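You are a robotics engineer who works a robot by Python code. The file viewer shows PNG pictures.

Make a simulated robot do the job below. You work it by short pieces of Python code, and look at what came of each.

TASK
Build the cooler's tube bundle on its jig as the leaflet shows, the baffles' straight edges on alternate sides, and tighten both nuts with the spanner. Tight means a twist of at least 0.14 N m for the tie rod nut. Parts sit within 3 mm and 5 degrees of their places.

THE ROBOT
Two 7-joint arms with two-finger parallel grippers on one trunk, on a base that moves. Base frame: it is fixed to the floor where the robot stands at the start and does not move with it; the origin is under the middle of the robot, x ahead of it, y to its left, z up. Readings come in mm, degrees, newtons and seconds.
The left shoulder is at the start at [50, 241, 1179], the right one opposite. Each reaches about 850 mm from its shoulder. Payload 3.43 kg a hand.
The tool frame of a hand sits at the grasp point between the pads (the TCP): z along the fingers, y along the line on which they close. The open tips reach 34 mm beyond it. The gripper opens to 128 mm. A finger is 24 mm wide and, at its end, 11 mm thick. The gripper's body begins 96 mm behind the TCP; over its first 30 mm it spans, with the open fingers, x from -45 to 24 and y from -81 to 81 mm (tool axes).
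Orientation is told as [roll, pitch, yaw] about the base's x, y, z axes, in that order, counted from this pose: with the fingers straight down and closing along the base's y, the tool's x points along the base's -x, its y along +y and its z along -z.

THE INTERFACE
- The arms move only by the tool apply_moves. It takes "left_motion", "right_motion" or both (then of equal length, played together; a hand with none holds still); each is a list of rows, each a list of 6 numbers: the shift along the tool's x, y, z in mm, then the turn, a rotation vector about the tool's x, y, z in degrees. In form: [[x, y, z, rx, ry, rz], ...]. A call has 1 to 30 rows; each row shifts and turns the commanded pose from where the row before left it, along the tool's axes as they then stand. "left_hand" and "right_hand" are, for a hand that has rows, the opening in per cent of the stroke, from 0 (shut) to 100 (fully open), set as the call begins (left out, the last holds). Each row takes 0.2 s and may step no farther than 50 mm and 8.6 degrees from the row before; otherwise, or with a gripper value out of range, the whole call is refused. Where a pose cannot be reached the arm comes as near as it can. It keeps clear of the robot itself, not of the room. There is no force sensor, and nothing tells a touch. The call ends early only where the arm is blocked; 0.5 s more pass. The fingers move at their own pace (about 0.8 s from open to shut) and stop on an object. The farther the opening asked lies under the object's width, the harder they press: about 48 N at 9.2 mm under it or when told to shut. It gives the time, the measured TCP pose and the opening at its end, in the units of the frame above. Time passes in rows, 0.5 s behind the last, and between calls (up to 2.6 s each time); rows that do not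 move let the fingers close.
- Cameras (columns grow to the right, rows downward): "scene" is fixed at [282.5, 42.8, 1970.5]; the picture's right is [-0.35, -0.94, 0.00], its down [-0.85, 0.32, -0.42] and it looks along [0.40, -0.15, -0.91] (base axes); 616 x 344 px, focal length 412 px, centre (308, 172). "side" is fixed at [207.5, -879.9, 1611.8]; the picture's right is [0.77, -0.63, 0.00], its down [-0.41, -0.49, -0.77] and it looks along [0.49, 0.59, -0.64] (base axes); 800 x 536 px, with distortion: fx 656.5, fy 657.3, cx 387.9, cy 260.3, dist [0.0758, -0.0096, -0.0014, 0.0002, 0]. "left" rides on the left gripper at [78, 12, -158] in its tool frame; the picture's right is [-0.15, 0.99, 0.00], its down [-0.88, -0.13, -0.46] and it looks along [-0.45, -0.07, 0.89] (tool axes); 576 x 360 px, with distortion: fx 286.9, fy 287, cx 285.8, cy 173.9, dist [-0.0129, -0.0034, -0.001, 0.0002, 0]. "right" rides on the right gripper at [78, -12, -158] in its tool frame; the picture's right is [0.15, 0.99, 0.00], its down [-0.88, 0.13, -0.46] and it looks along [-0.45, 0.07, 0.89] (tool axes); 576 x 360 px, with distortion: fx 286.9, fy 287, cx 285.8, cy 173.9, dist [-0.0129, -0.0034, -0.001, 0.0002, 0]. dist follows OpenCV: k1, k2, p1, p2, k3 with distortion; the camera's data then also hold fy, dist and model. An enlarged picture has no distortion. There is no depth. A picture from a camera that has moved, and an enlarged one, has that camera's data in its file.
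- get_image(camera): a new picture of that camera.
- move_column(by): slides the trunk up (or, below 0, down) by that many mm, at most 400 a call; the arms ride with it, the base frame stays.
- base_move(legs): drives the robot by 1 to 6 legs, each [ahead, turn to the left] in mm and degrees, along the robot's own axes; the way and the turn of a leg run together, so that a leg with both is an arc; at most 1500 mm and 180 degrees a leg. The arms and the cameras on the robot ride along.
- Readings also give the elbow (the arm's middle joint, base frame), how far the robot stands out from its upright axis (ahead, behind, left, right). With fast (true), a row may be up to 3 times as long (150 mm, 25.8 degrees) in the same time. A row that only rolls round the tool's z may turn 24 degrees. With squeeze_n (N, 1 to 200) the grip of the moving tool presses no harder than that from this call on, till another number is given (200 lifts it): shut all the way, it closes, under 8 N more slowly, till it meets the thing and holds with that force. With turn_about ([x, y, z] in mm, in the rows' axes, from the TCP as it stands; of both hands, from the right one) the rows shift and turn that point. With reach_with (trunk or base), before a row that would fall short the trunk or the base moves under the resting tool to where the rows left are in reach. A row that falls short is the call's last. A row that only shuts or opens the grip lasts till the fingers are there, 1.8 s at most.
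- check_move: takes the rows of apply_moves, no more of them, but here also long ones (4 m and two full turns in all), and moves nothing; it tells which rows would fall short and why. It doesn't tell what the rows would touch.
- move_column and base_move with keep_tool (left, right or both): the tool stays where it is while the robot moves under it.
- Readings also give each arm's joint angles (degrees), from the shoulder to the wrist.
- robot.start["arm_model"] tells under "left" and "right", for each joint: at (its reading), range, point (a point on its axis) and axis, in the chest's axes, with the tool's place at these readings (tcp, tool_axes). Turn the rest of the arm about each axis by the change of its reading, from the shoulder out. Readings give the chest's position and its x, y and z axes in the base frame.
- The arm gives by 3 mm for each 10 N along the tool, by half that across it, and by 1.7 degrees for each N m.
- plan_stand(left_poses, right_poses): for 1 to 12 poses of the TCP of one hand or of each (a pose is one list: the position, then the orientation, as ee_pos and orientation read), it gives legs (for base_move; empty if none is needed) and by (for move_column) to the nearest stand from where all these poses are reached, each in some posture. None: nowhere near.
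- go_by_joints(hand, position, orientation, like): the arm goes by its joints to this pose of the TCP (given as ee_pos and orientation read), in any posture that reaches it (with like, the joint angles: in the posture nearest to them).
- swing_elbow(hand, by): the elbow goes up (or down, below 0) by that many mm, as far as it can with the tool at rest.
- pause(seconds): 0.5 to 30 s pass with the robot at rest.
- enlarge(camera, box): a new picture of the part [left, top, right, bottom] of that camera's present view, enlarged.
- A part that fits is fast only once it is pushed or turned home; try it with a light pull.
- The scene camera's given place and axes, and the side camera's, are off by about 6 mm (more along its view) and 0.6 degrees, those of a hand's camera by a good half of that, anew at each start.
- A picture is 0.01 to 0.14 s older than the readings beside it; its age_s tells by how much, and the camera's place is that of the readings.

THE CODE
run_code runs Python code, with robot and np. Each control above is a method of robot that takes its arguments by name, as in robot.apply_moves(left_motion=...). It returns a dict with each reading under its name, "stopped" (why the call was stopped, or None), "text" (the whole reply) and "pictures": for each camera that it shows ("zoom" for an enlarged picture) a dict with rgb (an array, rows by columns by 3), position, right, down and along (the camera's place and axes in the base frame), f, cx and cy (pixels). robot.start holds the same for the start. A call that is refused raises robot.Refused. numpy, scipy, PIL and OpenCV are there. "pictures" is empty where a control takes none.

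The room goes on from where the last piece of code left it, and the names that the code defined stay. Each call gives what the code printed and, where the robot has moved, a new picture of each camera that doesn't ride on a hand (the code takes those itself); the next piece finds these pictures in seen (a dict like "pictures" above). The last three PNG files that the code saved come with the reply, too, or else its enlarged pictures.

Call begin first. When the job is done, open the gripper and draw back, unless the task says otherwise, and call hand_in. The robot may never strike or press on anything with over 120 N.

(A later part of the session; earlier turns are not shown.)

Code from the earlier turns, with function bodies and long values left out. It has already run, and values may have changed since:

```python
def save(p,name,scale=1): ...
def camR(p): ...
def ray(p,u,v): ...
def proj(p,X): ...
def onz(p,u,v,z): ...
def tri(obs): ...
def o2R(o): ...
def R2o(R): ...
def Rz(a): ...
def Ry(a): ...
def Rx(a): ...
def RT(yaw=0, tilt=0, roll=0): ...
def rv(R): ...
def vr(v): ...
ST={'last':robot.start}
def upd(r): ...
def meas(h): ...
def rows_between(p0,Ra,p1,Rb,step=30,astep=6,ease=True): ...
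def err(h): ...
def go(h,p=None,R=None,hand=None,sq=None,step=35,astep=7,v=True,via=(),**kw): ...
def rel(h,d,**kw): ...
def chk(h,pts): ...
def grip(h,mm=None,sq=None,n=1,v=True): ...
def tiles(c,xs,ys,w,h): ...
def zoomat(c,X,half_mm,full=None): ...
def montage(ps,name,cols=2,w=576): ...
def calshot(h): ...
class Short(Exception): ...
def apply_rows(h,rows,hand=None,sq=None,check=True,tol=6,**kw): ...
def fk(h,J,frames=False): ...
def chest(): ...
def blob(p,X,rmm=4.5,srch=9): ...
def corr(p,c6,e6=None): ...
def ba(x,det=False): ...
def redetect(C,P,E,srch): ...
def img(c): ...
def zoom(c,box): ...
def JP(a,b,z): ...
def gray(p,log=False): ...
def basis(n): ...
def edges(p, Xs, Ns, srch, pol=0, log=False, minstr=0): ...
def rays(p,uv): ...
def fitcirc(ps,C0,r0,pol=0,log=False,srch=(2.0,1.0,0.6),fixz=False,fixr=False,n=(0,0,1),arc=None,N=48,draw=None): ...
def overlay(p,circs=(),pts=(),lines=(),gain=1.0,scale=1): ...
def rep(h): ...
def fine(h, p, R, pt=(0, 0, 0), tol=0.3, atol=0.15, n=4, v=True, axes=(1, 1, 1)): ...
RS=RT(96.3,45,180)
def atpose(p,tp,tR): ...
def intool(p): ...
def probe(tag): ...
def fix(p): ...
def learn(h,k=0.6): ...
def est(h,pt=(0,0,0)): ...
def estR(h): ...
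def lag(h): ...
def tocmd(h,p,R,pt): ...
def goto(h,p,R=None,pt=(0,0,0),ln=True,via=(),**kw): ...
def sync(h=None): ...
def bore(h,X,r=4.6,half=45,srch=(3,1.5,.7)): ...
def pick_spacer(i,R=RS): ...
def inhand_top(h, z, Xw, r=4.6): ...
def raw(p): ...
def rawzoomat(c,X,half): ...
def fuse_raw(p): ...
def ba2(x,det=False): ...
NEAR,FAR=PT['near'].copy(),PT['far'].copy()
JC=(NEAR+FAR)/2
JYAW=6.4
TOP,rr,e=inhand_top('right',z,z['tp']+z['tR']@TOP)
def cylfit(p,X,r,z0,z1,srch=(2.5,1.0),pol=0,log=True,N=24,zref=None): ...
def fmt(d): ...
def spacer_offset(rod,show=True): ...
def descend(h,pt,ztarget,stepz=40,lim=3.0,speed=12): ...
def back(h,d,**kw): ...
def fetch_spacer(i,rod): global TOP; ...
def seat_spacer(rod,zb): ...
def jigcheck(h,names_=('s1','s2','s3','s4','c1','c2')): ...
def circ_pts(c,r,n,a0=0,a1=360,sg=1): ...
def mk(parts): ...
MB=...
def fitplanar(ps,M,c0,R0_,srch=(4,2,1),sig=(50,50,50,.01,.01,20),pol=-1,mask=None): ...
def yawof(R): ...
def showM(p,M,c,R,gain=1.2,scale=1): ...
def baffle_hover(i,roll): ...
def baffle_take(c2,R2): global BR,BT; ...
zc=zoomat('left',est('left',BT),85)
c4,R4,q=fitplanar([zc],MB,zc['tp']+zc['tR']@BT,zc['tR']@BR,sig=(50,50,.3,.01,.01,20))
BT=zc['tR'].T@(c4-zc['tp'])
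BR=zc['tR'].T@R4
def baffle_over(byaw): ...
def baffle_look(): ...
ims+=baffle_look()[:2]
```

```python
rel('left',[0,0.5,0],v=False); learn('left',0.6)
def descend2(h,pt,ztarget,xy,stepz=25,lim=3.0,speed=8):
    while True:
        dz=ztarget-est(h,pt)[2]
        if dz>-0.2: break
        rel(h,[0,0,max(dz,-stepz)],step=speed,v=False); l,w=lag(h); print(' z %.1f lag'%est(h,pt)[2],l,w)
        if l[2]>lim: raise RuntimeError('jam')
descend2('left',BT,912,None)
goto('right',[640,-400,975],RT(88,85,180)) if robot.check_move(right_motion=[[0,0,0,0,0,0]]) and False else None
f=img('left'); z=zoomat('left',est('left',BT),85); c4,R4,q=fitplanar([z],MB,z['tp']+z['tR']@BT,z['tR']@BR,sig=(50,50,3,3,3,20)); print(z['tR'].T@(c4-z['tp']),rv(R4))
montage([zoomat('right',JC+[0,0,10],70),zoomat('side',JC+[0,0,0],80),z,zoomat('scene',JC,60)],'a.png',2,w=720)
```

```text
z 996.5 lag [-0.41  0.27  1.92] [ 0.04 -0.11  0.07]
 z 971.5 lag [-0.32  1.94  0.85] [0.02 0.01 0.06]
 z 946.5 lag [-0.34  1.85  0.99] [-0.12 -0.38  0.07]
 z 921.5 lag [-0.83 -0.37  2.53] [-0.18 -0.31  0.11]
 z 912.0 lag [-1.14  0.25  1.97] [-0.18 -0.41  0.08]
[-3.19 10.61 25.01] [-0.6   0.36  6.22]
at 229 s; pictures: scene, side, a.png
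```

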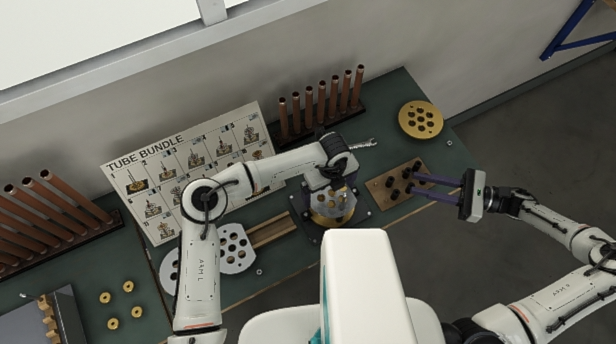

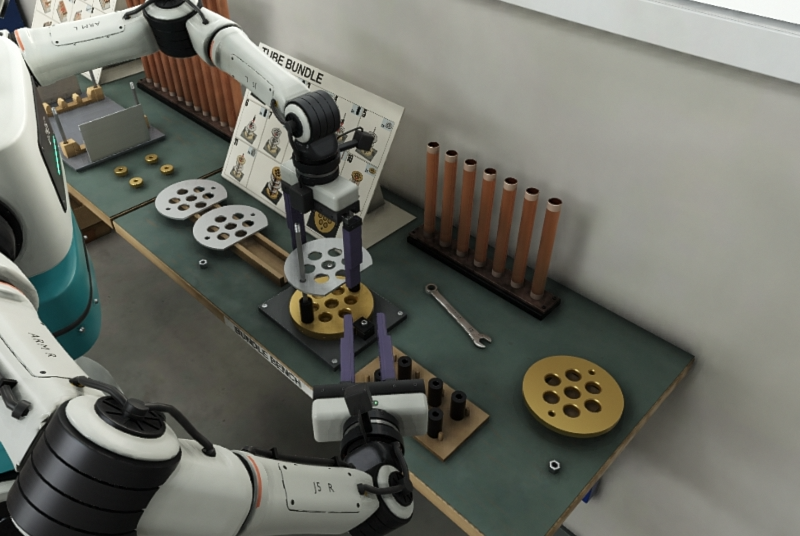

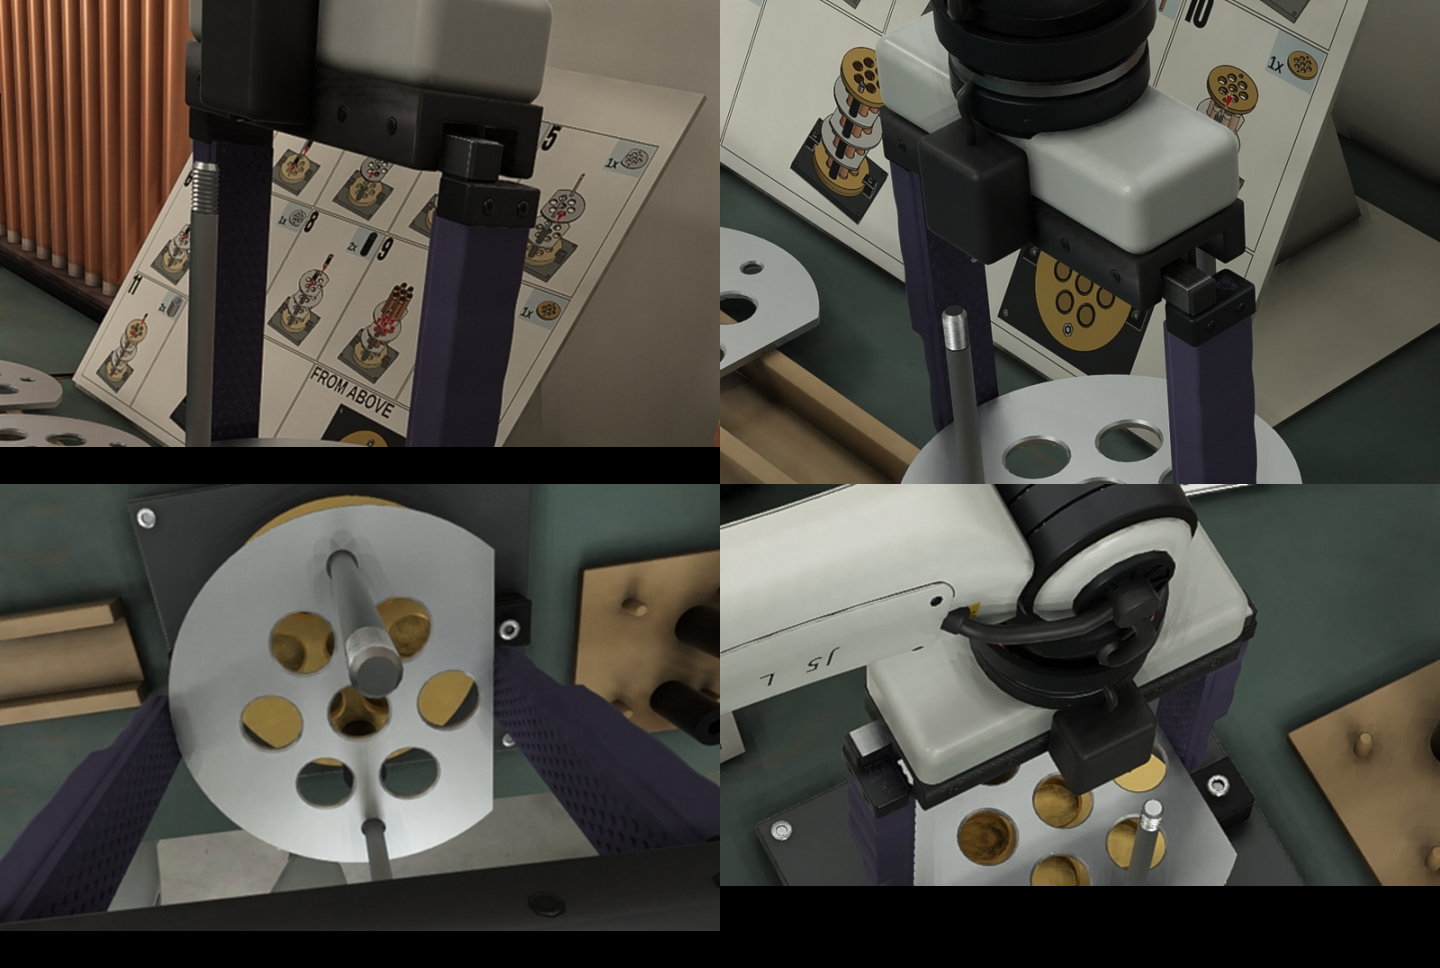

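```python
learn('left',0.6)
descend2('left',BT,890,None,stepz=11,speed=5)
descend2('left',BT,877,None,stepz=7,speed=4)
a=zoomat('right',np.r_[NEAR[:2],865],40); b=zoomat('right',JC+[0,0,10],70)
descend2('left',BT,874,None,stepz=7,speed=4)
c=zoomat('right',np.r_[NEAR[:2],865],40)
montage([a,c,b,zoomat('side',np.r_[JC[:2],870],70)],'a.png',2,w=720)
```

```text
z 902.2 lag [-0.39  0.57 -0.94] [0.07 0.08 0.07]
 z 891.2 lag [0.74 1.19 0.76] [-0.18 -0.12 -0.01]
 z 890.0 lag [0.65 1.59 1.65] [-0.12 -0.06 -0.04]
 z 883.0 lag [ 0.19  0.06 -0.57] [0.06 0.06 0.01]
 z 877.0 lag [0.22 0.27 0.64] [ 0.11 -0.   -0.  ]
 z 874.0 lag [-0.52  0.35  0.21] [ 0.16  0.02 -0.  ]
at 236 s; pictures: scene, side, a.png
```

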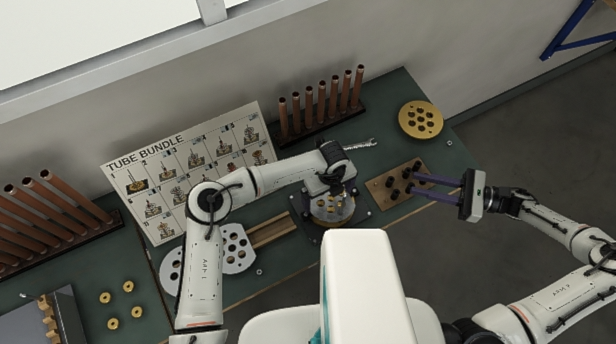

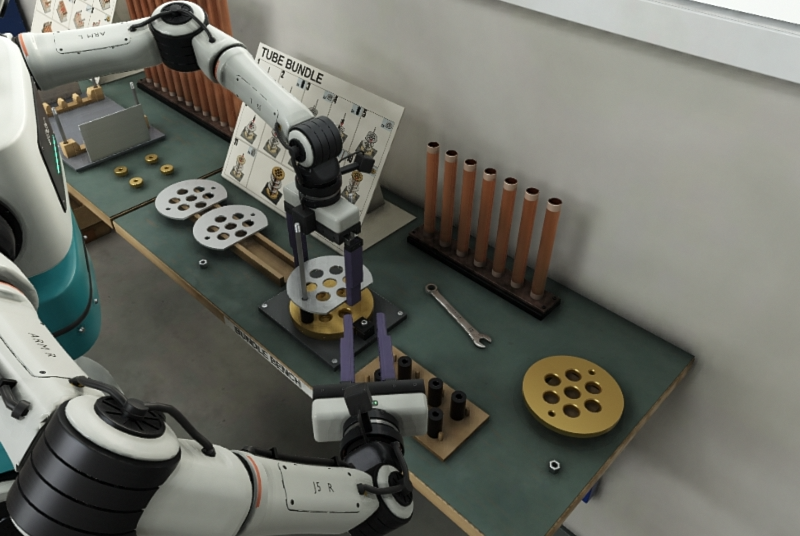

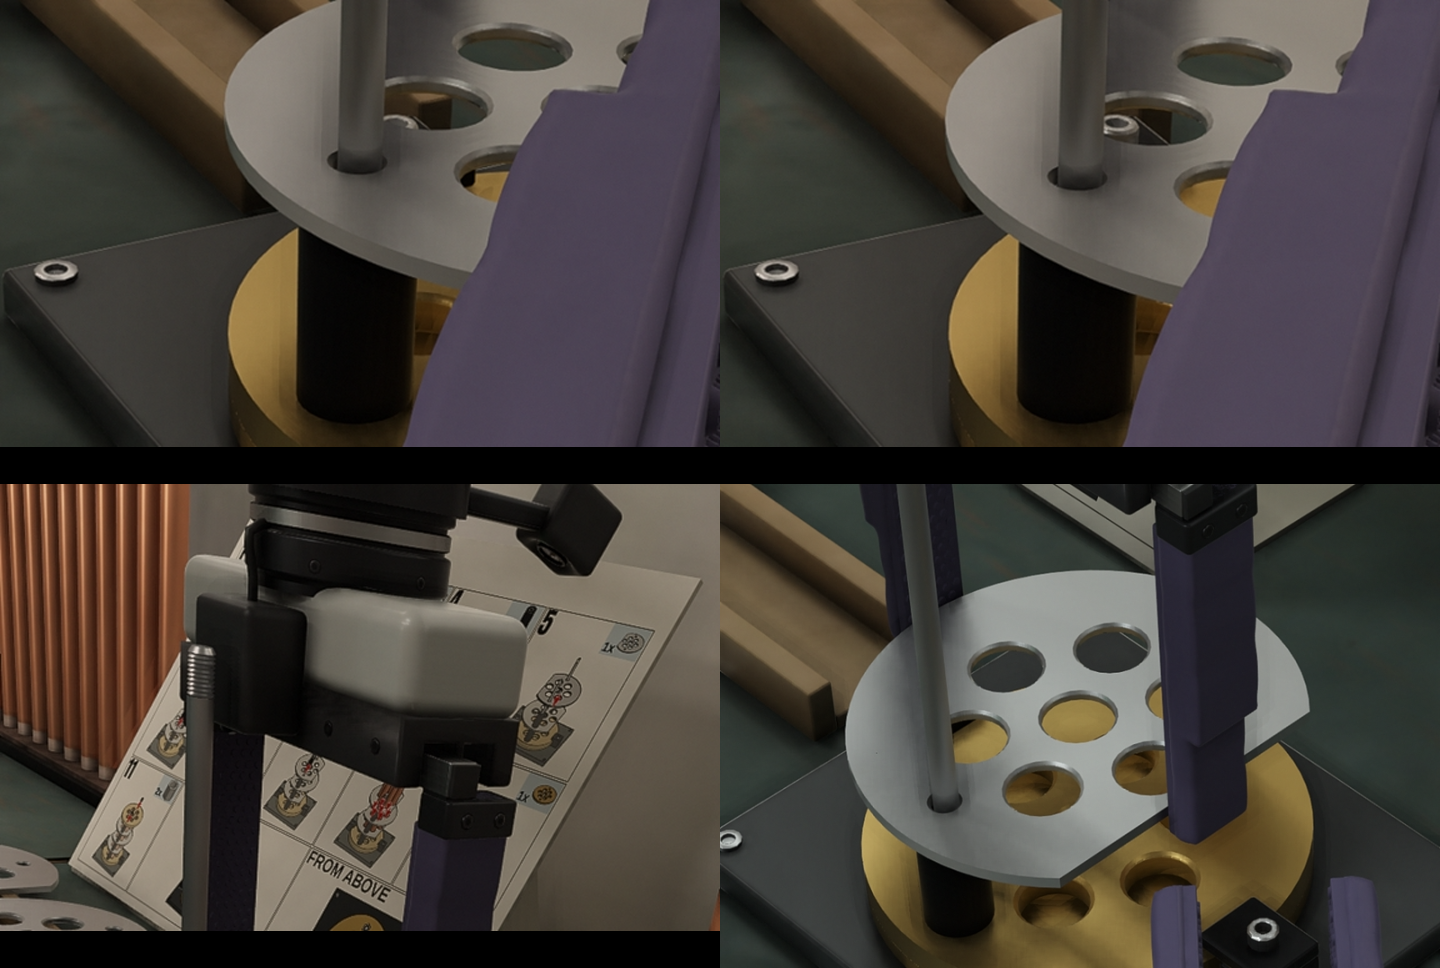

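```python
rel('left',[0,0,-1.2],v=False); print(lag('left')); a=zoomat('right',np.r_[NEAR[:2],865],40)
grip('left',128); b=zoomat('right',np.r_[NEAR[:2],865],40)
rel('left',[0,0,20],step=8,v=False); rel('left',[0,0,160],v=False); learn('left')
def placed(byaw,zt):
    zs=zoomat('side',np.r_[JC[:2],zt],60); zl=zoomat('left',np.r_[JC[:2],zt],90)
    c,R,q=fitplanar([zl],MB,np.r_[JC[:2],zt],Rz(byaw),sig=(50,50,5,.01,.01,20)); print('left cam: baffle',Rz(-JYAW)@(c-JC*[1,1,0]),yawof(R),q)
    c,R,q=fitplanar([zl,zs],MB,np.r_[JC[:2],zt],Rz(byaw),sig=(50,50,5,2,2,20)); print('both: baffle',Rz(-JYAW)@(c-JC*[1,1,0]),rv(R),q)
    return [showM(zl,MB,c,R),showM(zs,MB,c,R)]
montage([a,b]+placed(JYAW,873.5),'a.png',2,w=720)
```

```text
(array([-0.32,  0.64, -0.63]), array([ 0.08, -0.11, -0.08]))
left opening 128.0
left cam: baffle [ -0.66  -0.11 872.38] 6.4586099443868 (0.19, 236)
both: baffle [ -0.59  -0.05 872.55] [-0.33  0.1   6.48] (0.3, 456)
at 241 s; pictures: scene, side, a.png
```

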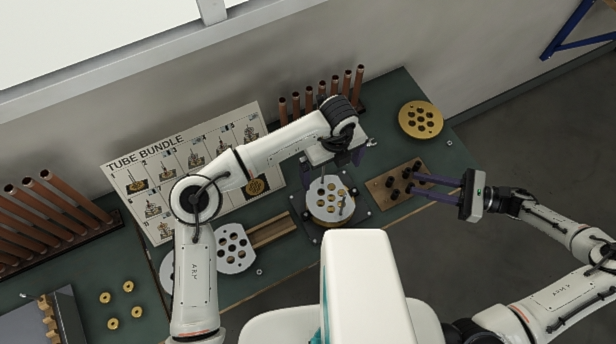

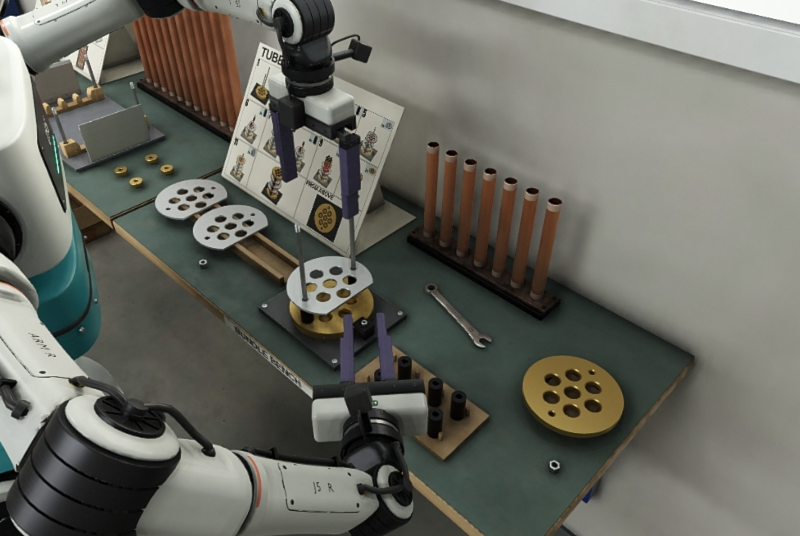

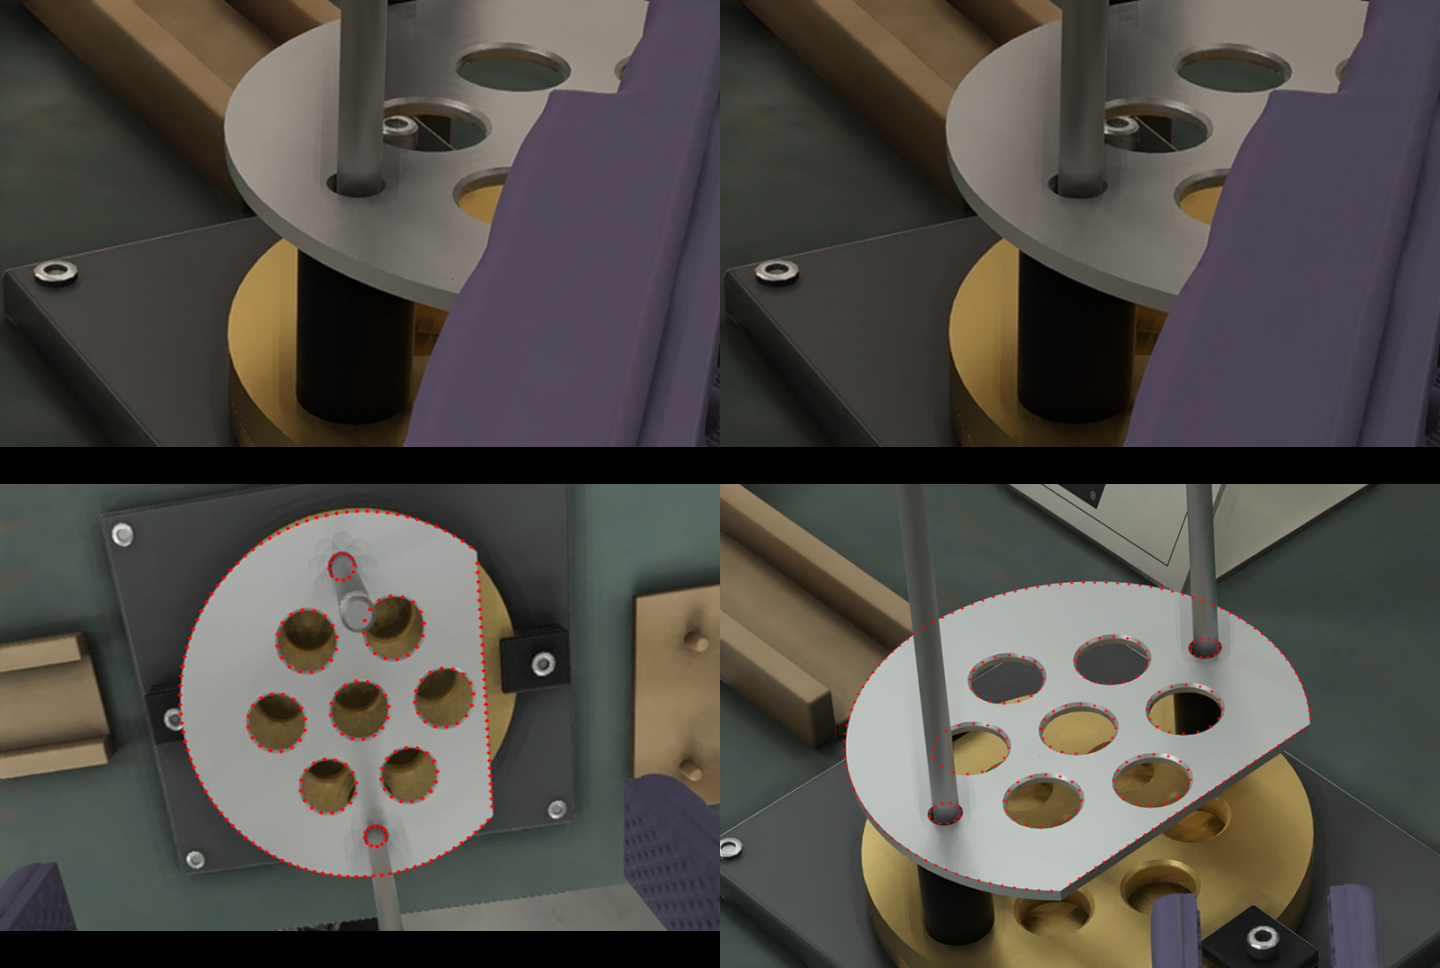

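```python
def stance_spacers():
    goto('left',[620,-120,1100],RT(-40,30,180))
    goto('right',[560,-440,1080],RT(55,50,180))
    r=robot.base_move(legs=[[0,-ST['robot x, y, heading'][2]]]); upd(r); print(r['stopped'],ST['robot x, y, heading']); sync()
    r=robot.move_column(by=1090-ST['chest position'][2],keep_tool='both'); upd(r); sync()
    goto('left',[590,-10,1060],RT(-85,75,180))
    goto('right',[620,-380,960],RS)
    rep('left'); rep('right')
stance_spacers()
SH=42.0
ims=fetch_spacer(3,NEAR)
montage(ims,'a.png',3)
```

```text
None [205.0, 1.1, 0.3]
left at [ 590.2   -9.4 1058.6] [-0.  75.  95.1] err [ 0.2  0.6 -1.4] [ 0.  -0.   0.1] open 128.0 J [77, 54, -69, 124, -60, 32, -31] elb [446, 483, 1054]
right at [ 622.  -380.7  957.6] [  0.1  45.  -83.6] err [ 2.  -0.7 -2.4] [ 0.01 -0.07  0.03] open 31.7 J [-31, 127, 0, 80, -6, 83, -118] elb [366, -488, 1240]
bore [ 606.91 -368.81  850.4 ] 4.69 0.11 rel [ -0.44   1.44 -21.56]
before closing: rel [ 1.48 -0.9   2.9 ] lag [-0.97 -0.65  1.13]
right opening 20.7
top in tool [ 1.61 -0.27 19.51] 4.97 0.03
after carry [ 1.65 -0.22 19.55]
 left {'u': [-1.0, -0.08], 'off': -0.03, 'slope': 0.56, 'r': 10.58, 'res': 0.03} {'u': [-1.0, -0.08], 'off': 0.51, 'slope': -0.11, 'r': 4.15, 'res': 0.01}
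 scene [-0.53  0.02] 4.53 0.1
 offset [ 0.32 -0.45] 5
at 265 s; pictures: scene, side, a.png
```

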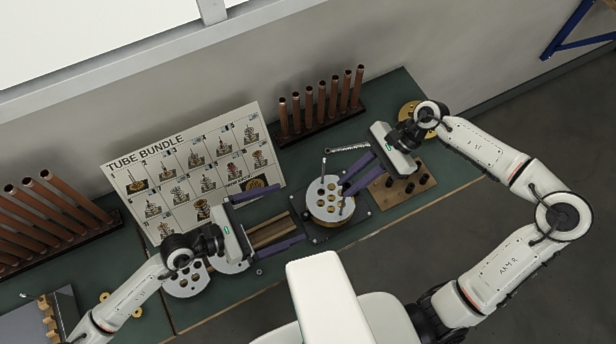

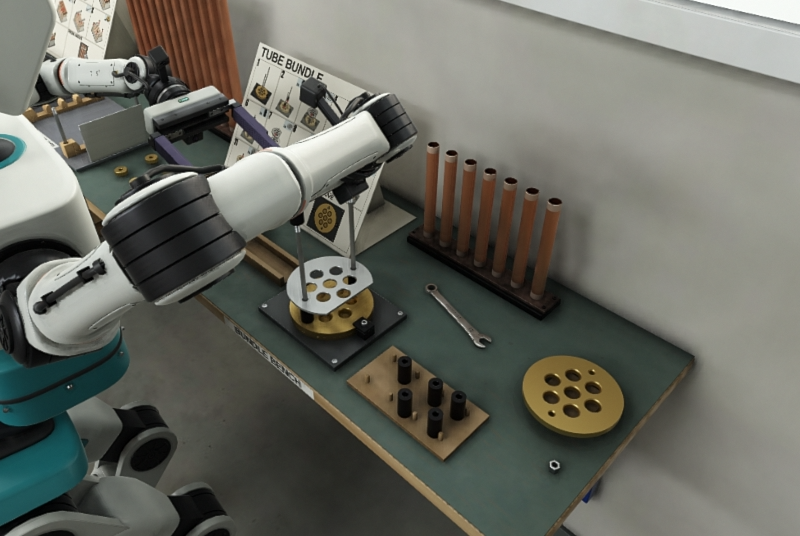

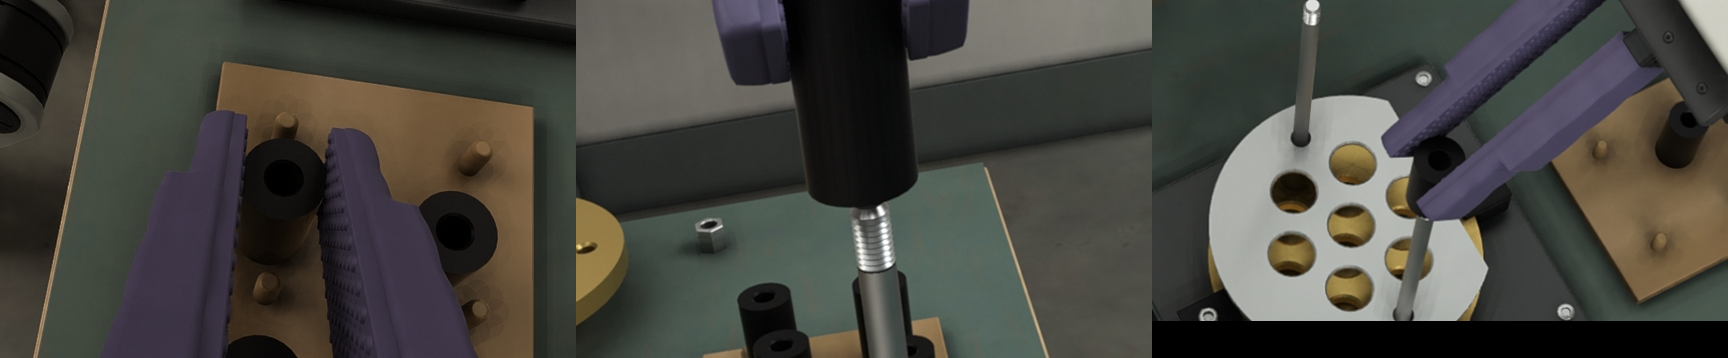

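```python
Z1=872.6
def seat_spacer(rod,zb):
    for k in range(2):
        rel('right',[0,0,-6],v=False); l,w=lag('right'); print('lag',l,w); assert l[2]<2.4
    a=zoomat('left',rod+[0,0,5],35)
    descend('right',TOP,zb+SH+8)
    learn('right',0.7)
    descend('right',TOP,zb+SH+1.0)
    grip('right',32); back('right',70); rel('right',[0,-80,0],v=False); learn('right')
    return [a,zoomat('left',np.r_[rod[:2],zb+20],40)]
ims=seat_spacer(NEAR,Z1)
goto('left',[670,-10,1060],RT(-85,75,180))
ims+=fetch_spacer(2,FAR)
montage(ims,'a.png',3)
```

```text
lag [ 0.1  -0.23 -1.82] [0.01 0.17 0.08]
lag [ 0.33  1.16 -0.07] [0.2  0.21 0.09]
 z 1020.7 lag [ 0.32  0.44 -0.87] [0.02 0.28 0.1 ]
 z 980.7 lag [ 0.96 -0.22 -0.72] [0.21 0.26 0.17]
 z 940.7 lag [ 0.06 -0.3  -0.17] [0.3  0.29 0.1 ]
 z 922.6 lag [ 1.1   1.06 -0.37] [0.27 0.43 0.32]
 z 915.6 lag [-0.27 -0.83  0.65] [0.01 0.15 0.04]
right opening 31.8
bore [ 650.13 -373.54  850.4 ] 4.64 0.13 rel [ -1.26   1.35 -22.27]
before closing: rel [2.1  0.   4.42] lag [-1.42  0.   -0.44]
right opening 20.5
top in tool [ 2.88 -0.31 18.62] 4.98 0.02
after carry [ 2.88 -0.31 18.62]
 left {'u': [-0.98, -0.19], 'off': 0.26, 'slope': -0.32, 'r': 10.77, 'res': 0.07} {'u': [-0.98, -0.19], 'off': 1.4, 'slope': 0.01, 'r': 4.08, 'res': 0.03}
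 scene [-0.35  1.05] 4.42 0.13
 offset [0.72 0.66] 5
 left {'u': [-0.98, -0.19], 'off': 0.79, 'slope': -0.01, 'r': 10.69, 'res': 0.09} {'u': [-0.98, -0.19], 'off': 1.32, 'slope': -0.06, 'r': 4.08, 'res': 0.02}
 scene [-0.73  0.03] 4.41 0.13
 offset [ 0.27 -0.3 ] 5
at 288 s; pictures: scene, side, a.png
```

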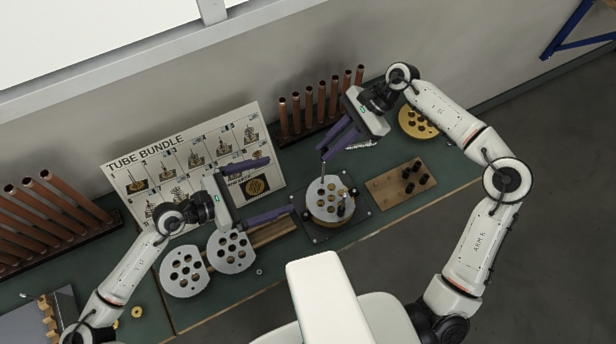

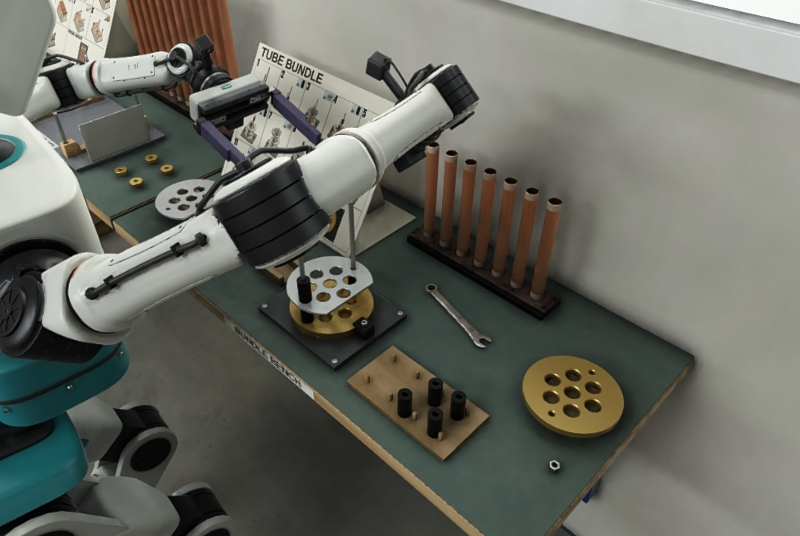

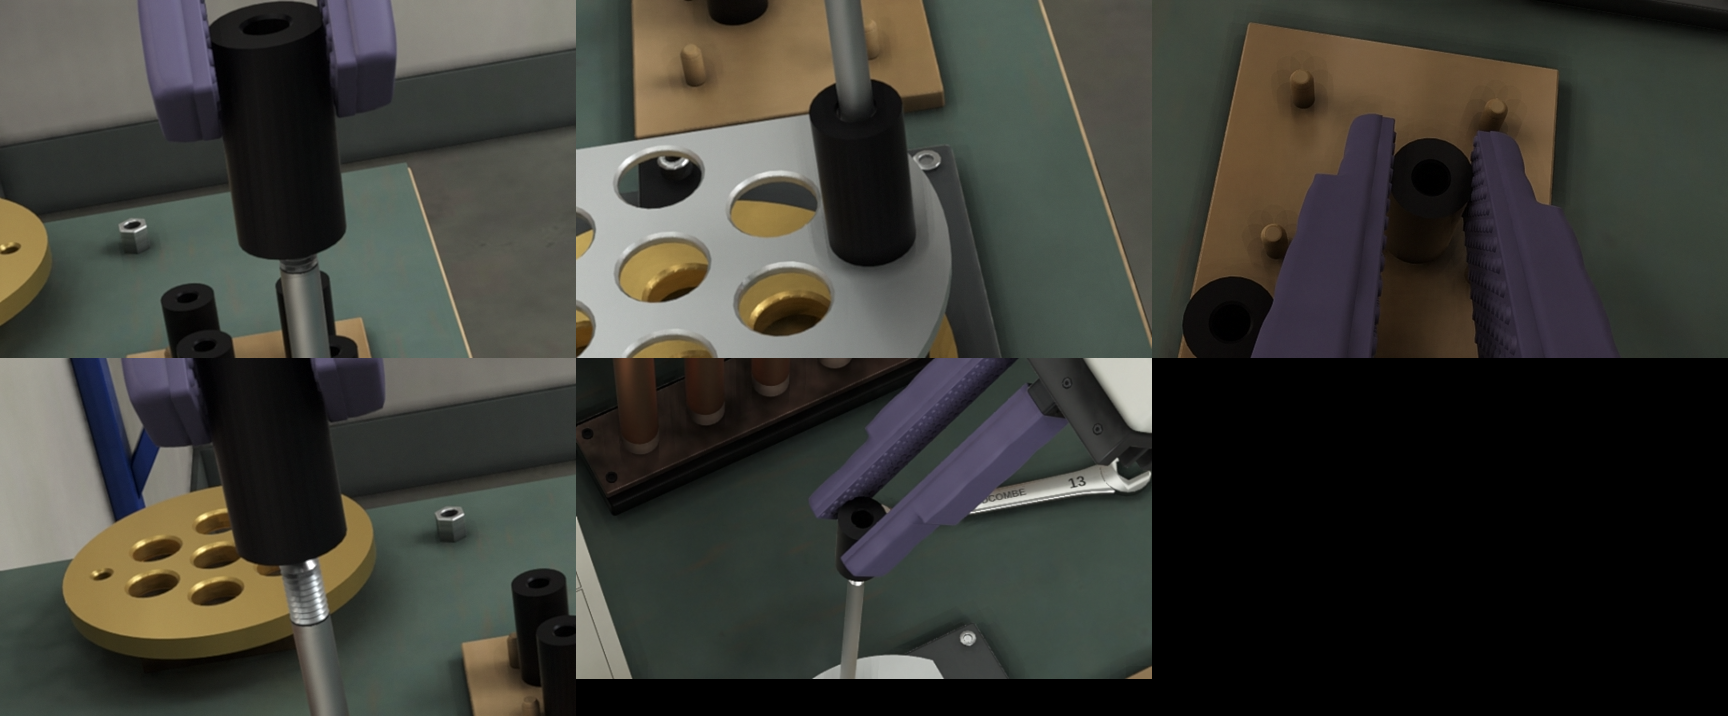

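```python
ims=seat_spacer(FAR,Z1)
def stance_baffles():
    goto('right',[640,-400,1060],RT(70,45,180))
    goto('left',[600,60,1080],RT(-20,10,180))
    r=robot.move_column(by=1190-ST['chest position'][2],keep_tool='both'); upd(r); sync()
    r=robot.base_move(legs=[[0,-15-ST['robot x, y, heading'][2]]]); upd(r); print(r['stopped'],ST['robot x, y, heading']); sync()
    goto('right',[560,-400,985],RT(55,88,180))
stance_baffles()
goto('left',[620,100,1060],RT(6.4,0,-90),astep=8); goto('left',[625,135,1020],RT(6.4,0,0),astep=8); rep('left')
z,c2,R2,d=baffle_hover(1,0); rep('left')
montage(ims+[showM(z,MB,c2,R2),zoomat('side',c2+[0,0,10],60)],'a.png',2,w=720)
```

```text
lag [ 0.06 -0.49 -0.89] [-0.03 -0.    0.05]
lag [-1.14 -0.78  0.4 ] [-0.16 -0.04  0.06]
 z 1020.2 lag [ 0.07 -0.18  1.66] [-0.13 -0.    0.03]
 z 980.2 lag [-0.64 -0.16  1.71] [-0.04 -0.14 -0.03]
 z 940.2 lag [-0.53  0.38  1.6 ] [-0.05 -0.07 -0.06]
 z 922.6 lag [-0.31 -0.06  1.32] [ 0.06 -0.18 -0.08]
 z 915.6 lag [ 0.04 -0.02  0.79] [ 0.05  0.03 -0.02]
right opening 32.4
None [201.9, -3.1, -15.3]
left at [ 624.5  132.6 1020. ] [ 0.1 -0.2  6.2] err [-0.15 -2.36  0.18] [-0.05 -0.17 -0.05] open 128.0 J [105, 60, -94, 123, -79, 94, -95] elb [546, 422, 1234]
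baffle [626.45 131.23 825.26] 6.51 (0.19, 246) move [ 1.13 -0.37  0.35] [-0.12 -0.2   0.18]
baffle [627.56 131.   825.4 ] 6.4 (0.19, 244) move [ 0.39 -0.62  0.08] [-0.01 -0.1   0.15]
baffle [628.47 130.58 824.86] 6.72 (0.2, 248) move [-0.2   0.47  0.1 ] [ 0.05 -0.05 -0.16]
left at [625.5 140.8 867.3] [-0.1  0.1  6.9] err [ 0.63 -1.38 -0.54] [-0.11  0.07  0.2 ] open 128.0 J [90, 60, -107, 122, -100, 75, -94] elb [550, 425, 1182]
at 320 s; pictures: scene, side, a.png
```

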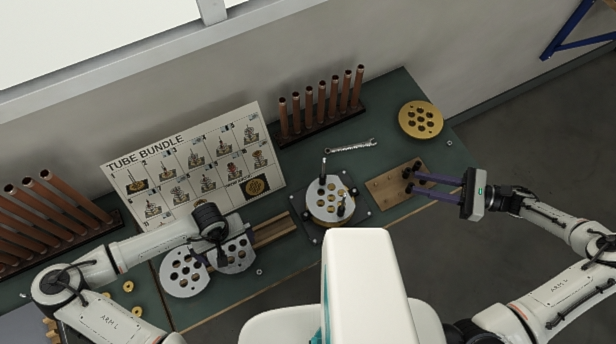

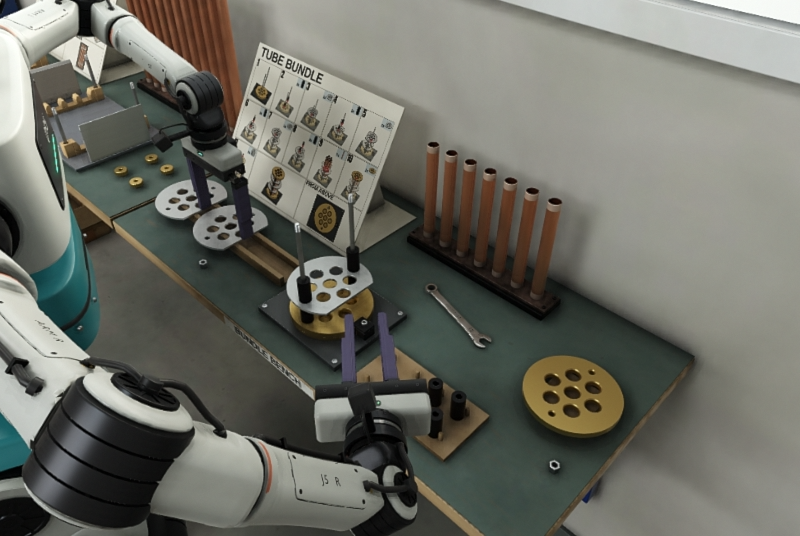

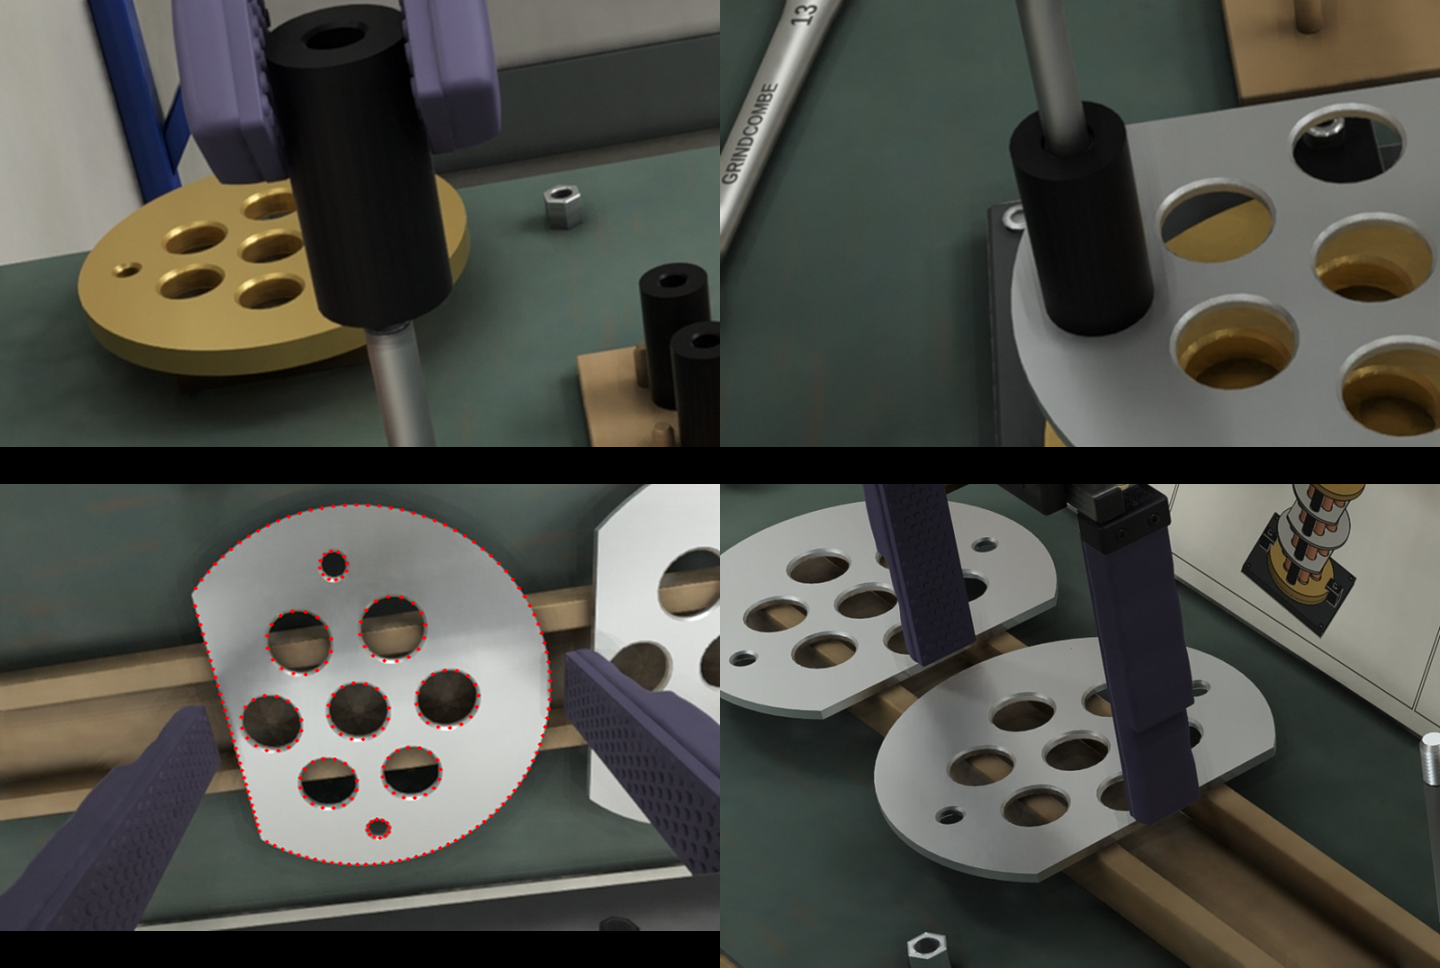

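```python
def baffle_take(c2,R2):
    global BT,BR
    rel('left',[0,0,824.3-10.5-(est('left')[2]-34)],step=6,v=False); l=lag('left'); print('lag',*l); assert l[0][2]<2.6
    grip('left',0,sq=45); assert 118<ST['left_opening']<125
    zb=zoomat('left',c2,85); c3,R3,q=fitplanar([zb],MB,c2,R2,sig=(50,50,1.5,.01,.01,20)); BT=zb['tR'].T@(c3-zb['tp']); BR=zb['tR'].T@R3; print('in tool',BT,q)
    rel('left',[0,0,15],step=6,v=False); rel('left',[0,0,45],v=False); learn('left')
    zc=zoomat('left',est('left',BT),85); c4,R4,q=fitplanar([zc],MB,zc['tp']+zc['tR']@BT,zc['tR']@BR,sig=(50,50,.5,.01,.01,20)); BT=zc['tR'].T@(c4-zc['tp']); BR=zc['tR'].T@R4
    print('lifted: in tool',BT,'world rot',rv(R4),q)
    return [showM(zc,MB,c4,R4),zoomat('side',c4,70)]
ims=baffle_take(c2,R2)
goto('left',[625,80,1085],RT(6.4,0,0)); goto('left',[625,60,1085],RT(6.4,0,-90),astep=7); goto('left',[630,30,1085],RT(6.4,0,180),astep=7); rep('left')
baffle_over(JYAW+180)
ims+=baffle_look()
montage(ims,'a.png',2,w=600)
```

```text
lag [1.13 0.44 0.13] [-0.04 -0.02  0.22]
left opening 121.3
in tool [ -1.09 -10.97  23.24] (0.18, 239)
lifted: in tool [ -1.07 -10.95  23.29] world rot [0.03 0.02 6.48] (0.25, 219)
left at [ 628.4   29.7 1085.3] [   0.2    0.1 -173.6] err [-1.76 -0.59  1.22] [-0.03 -0.07 -0.01] open 121.3 J [128, 36, -111, 108, -61, 84, 87] elb [565, 323, 1344]
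baffle centre - jig [-0.39  0.17  6.78] yaw -173.41700603473595
at 338 s; pictures: scene, side, a.png
```

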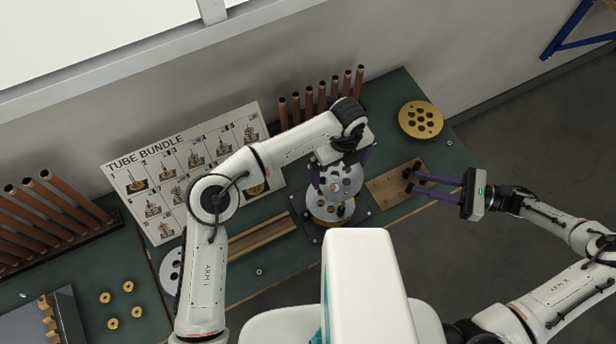

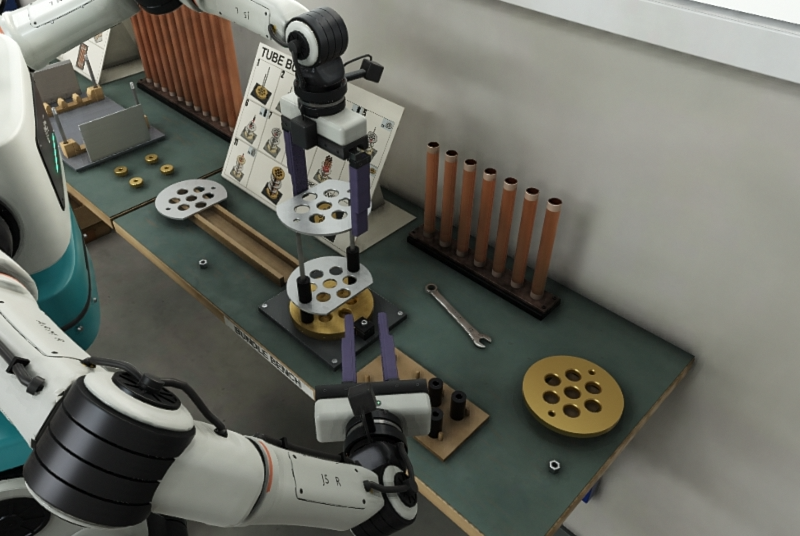

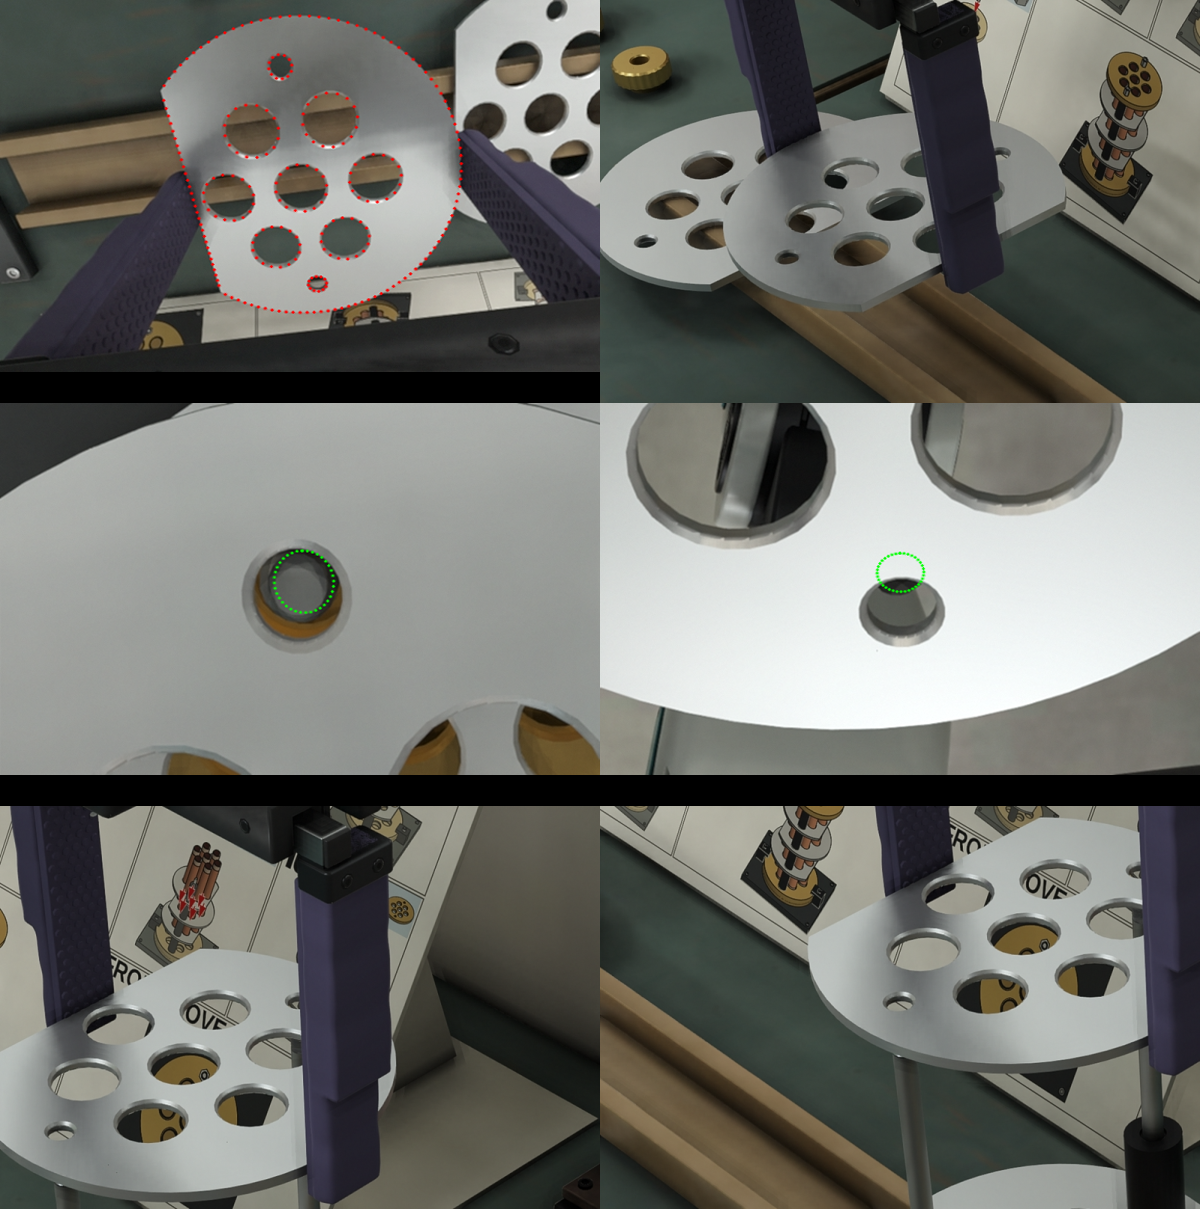

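```python
def baffle_engage():
    for k in range(3):
        rel('left',[0,0,-3.7],v=False); l,w=lag('left'); print('lag',l,w)
        assert l[2]<2.8
    return baffle_look()[:2]
def baffle_down(zt):
    learn('left',0.6)
    descend2('left',BT,zt+9,None,lim=3.3); learn('left',0.6)
    descend2('left',BT,zt+1.0,None,stepz=5,speed=4)
    return baffle_look2(zt)
def baffle_look2(zt):
    return [zoomat('right',np.r_[NEAR[:2],zt-5],40),zoomat('left',np.r_[FAR[:2],zt],15)]
rel('left',[0.3,0.4,0],v=False)
ims=baffle_engage()
ims+=baffle_down(918.2)
montage(ims,'a.png',2,w=600)
```

```text
lag [ 0.36 -0.74  0.57] [0.02 0.06 0.04]
lag [0.01 0.54 0.97] [0.06 0.2  0.02]
lag [-0.16 -0.77  1.45] [-0.02  0.25  0.08]
baffle centre - jig [-0.22 -0.28 -2.87] yaw -173.41315119942215
 z 996.8 lag [ 0.21  0.74 -0.03] [ 0.21  0.09 -0.18]
 z 971.8 lag [0.74 0.11 0.93] [ 0.18  0.1  -0.19]
 z 946.8 lag [-0.1   0.66  2.45] [ 0.13  0.13 -0.16]
 z 927.2 lag [-0.64  1.    0.26] [-0.01 -0.13 -0.12]
 z 922.4 lag [ 0.45 -0.35  0.34] [ 0.52 -0.02 -0.09]
 z 919.2 lag [ 1.14 -0.07  0.32] [ 0.49 -0.05 -0.06]
at 348 s; pictures: scene, side, a.png
```

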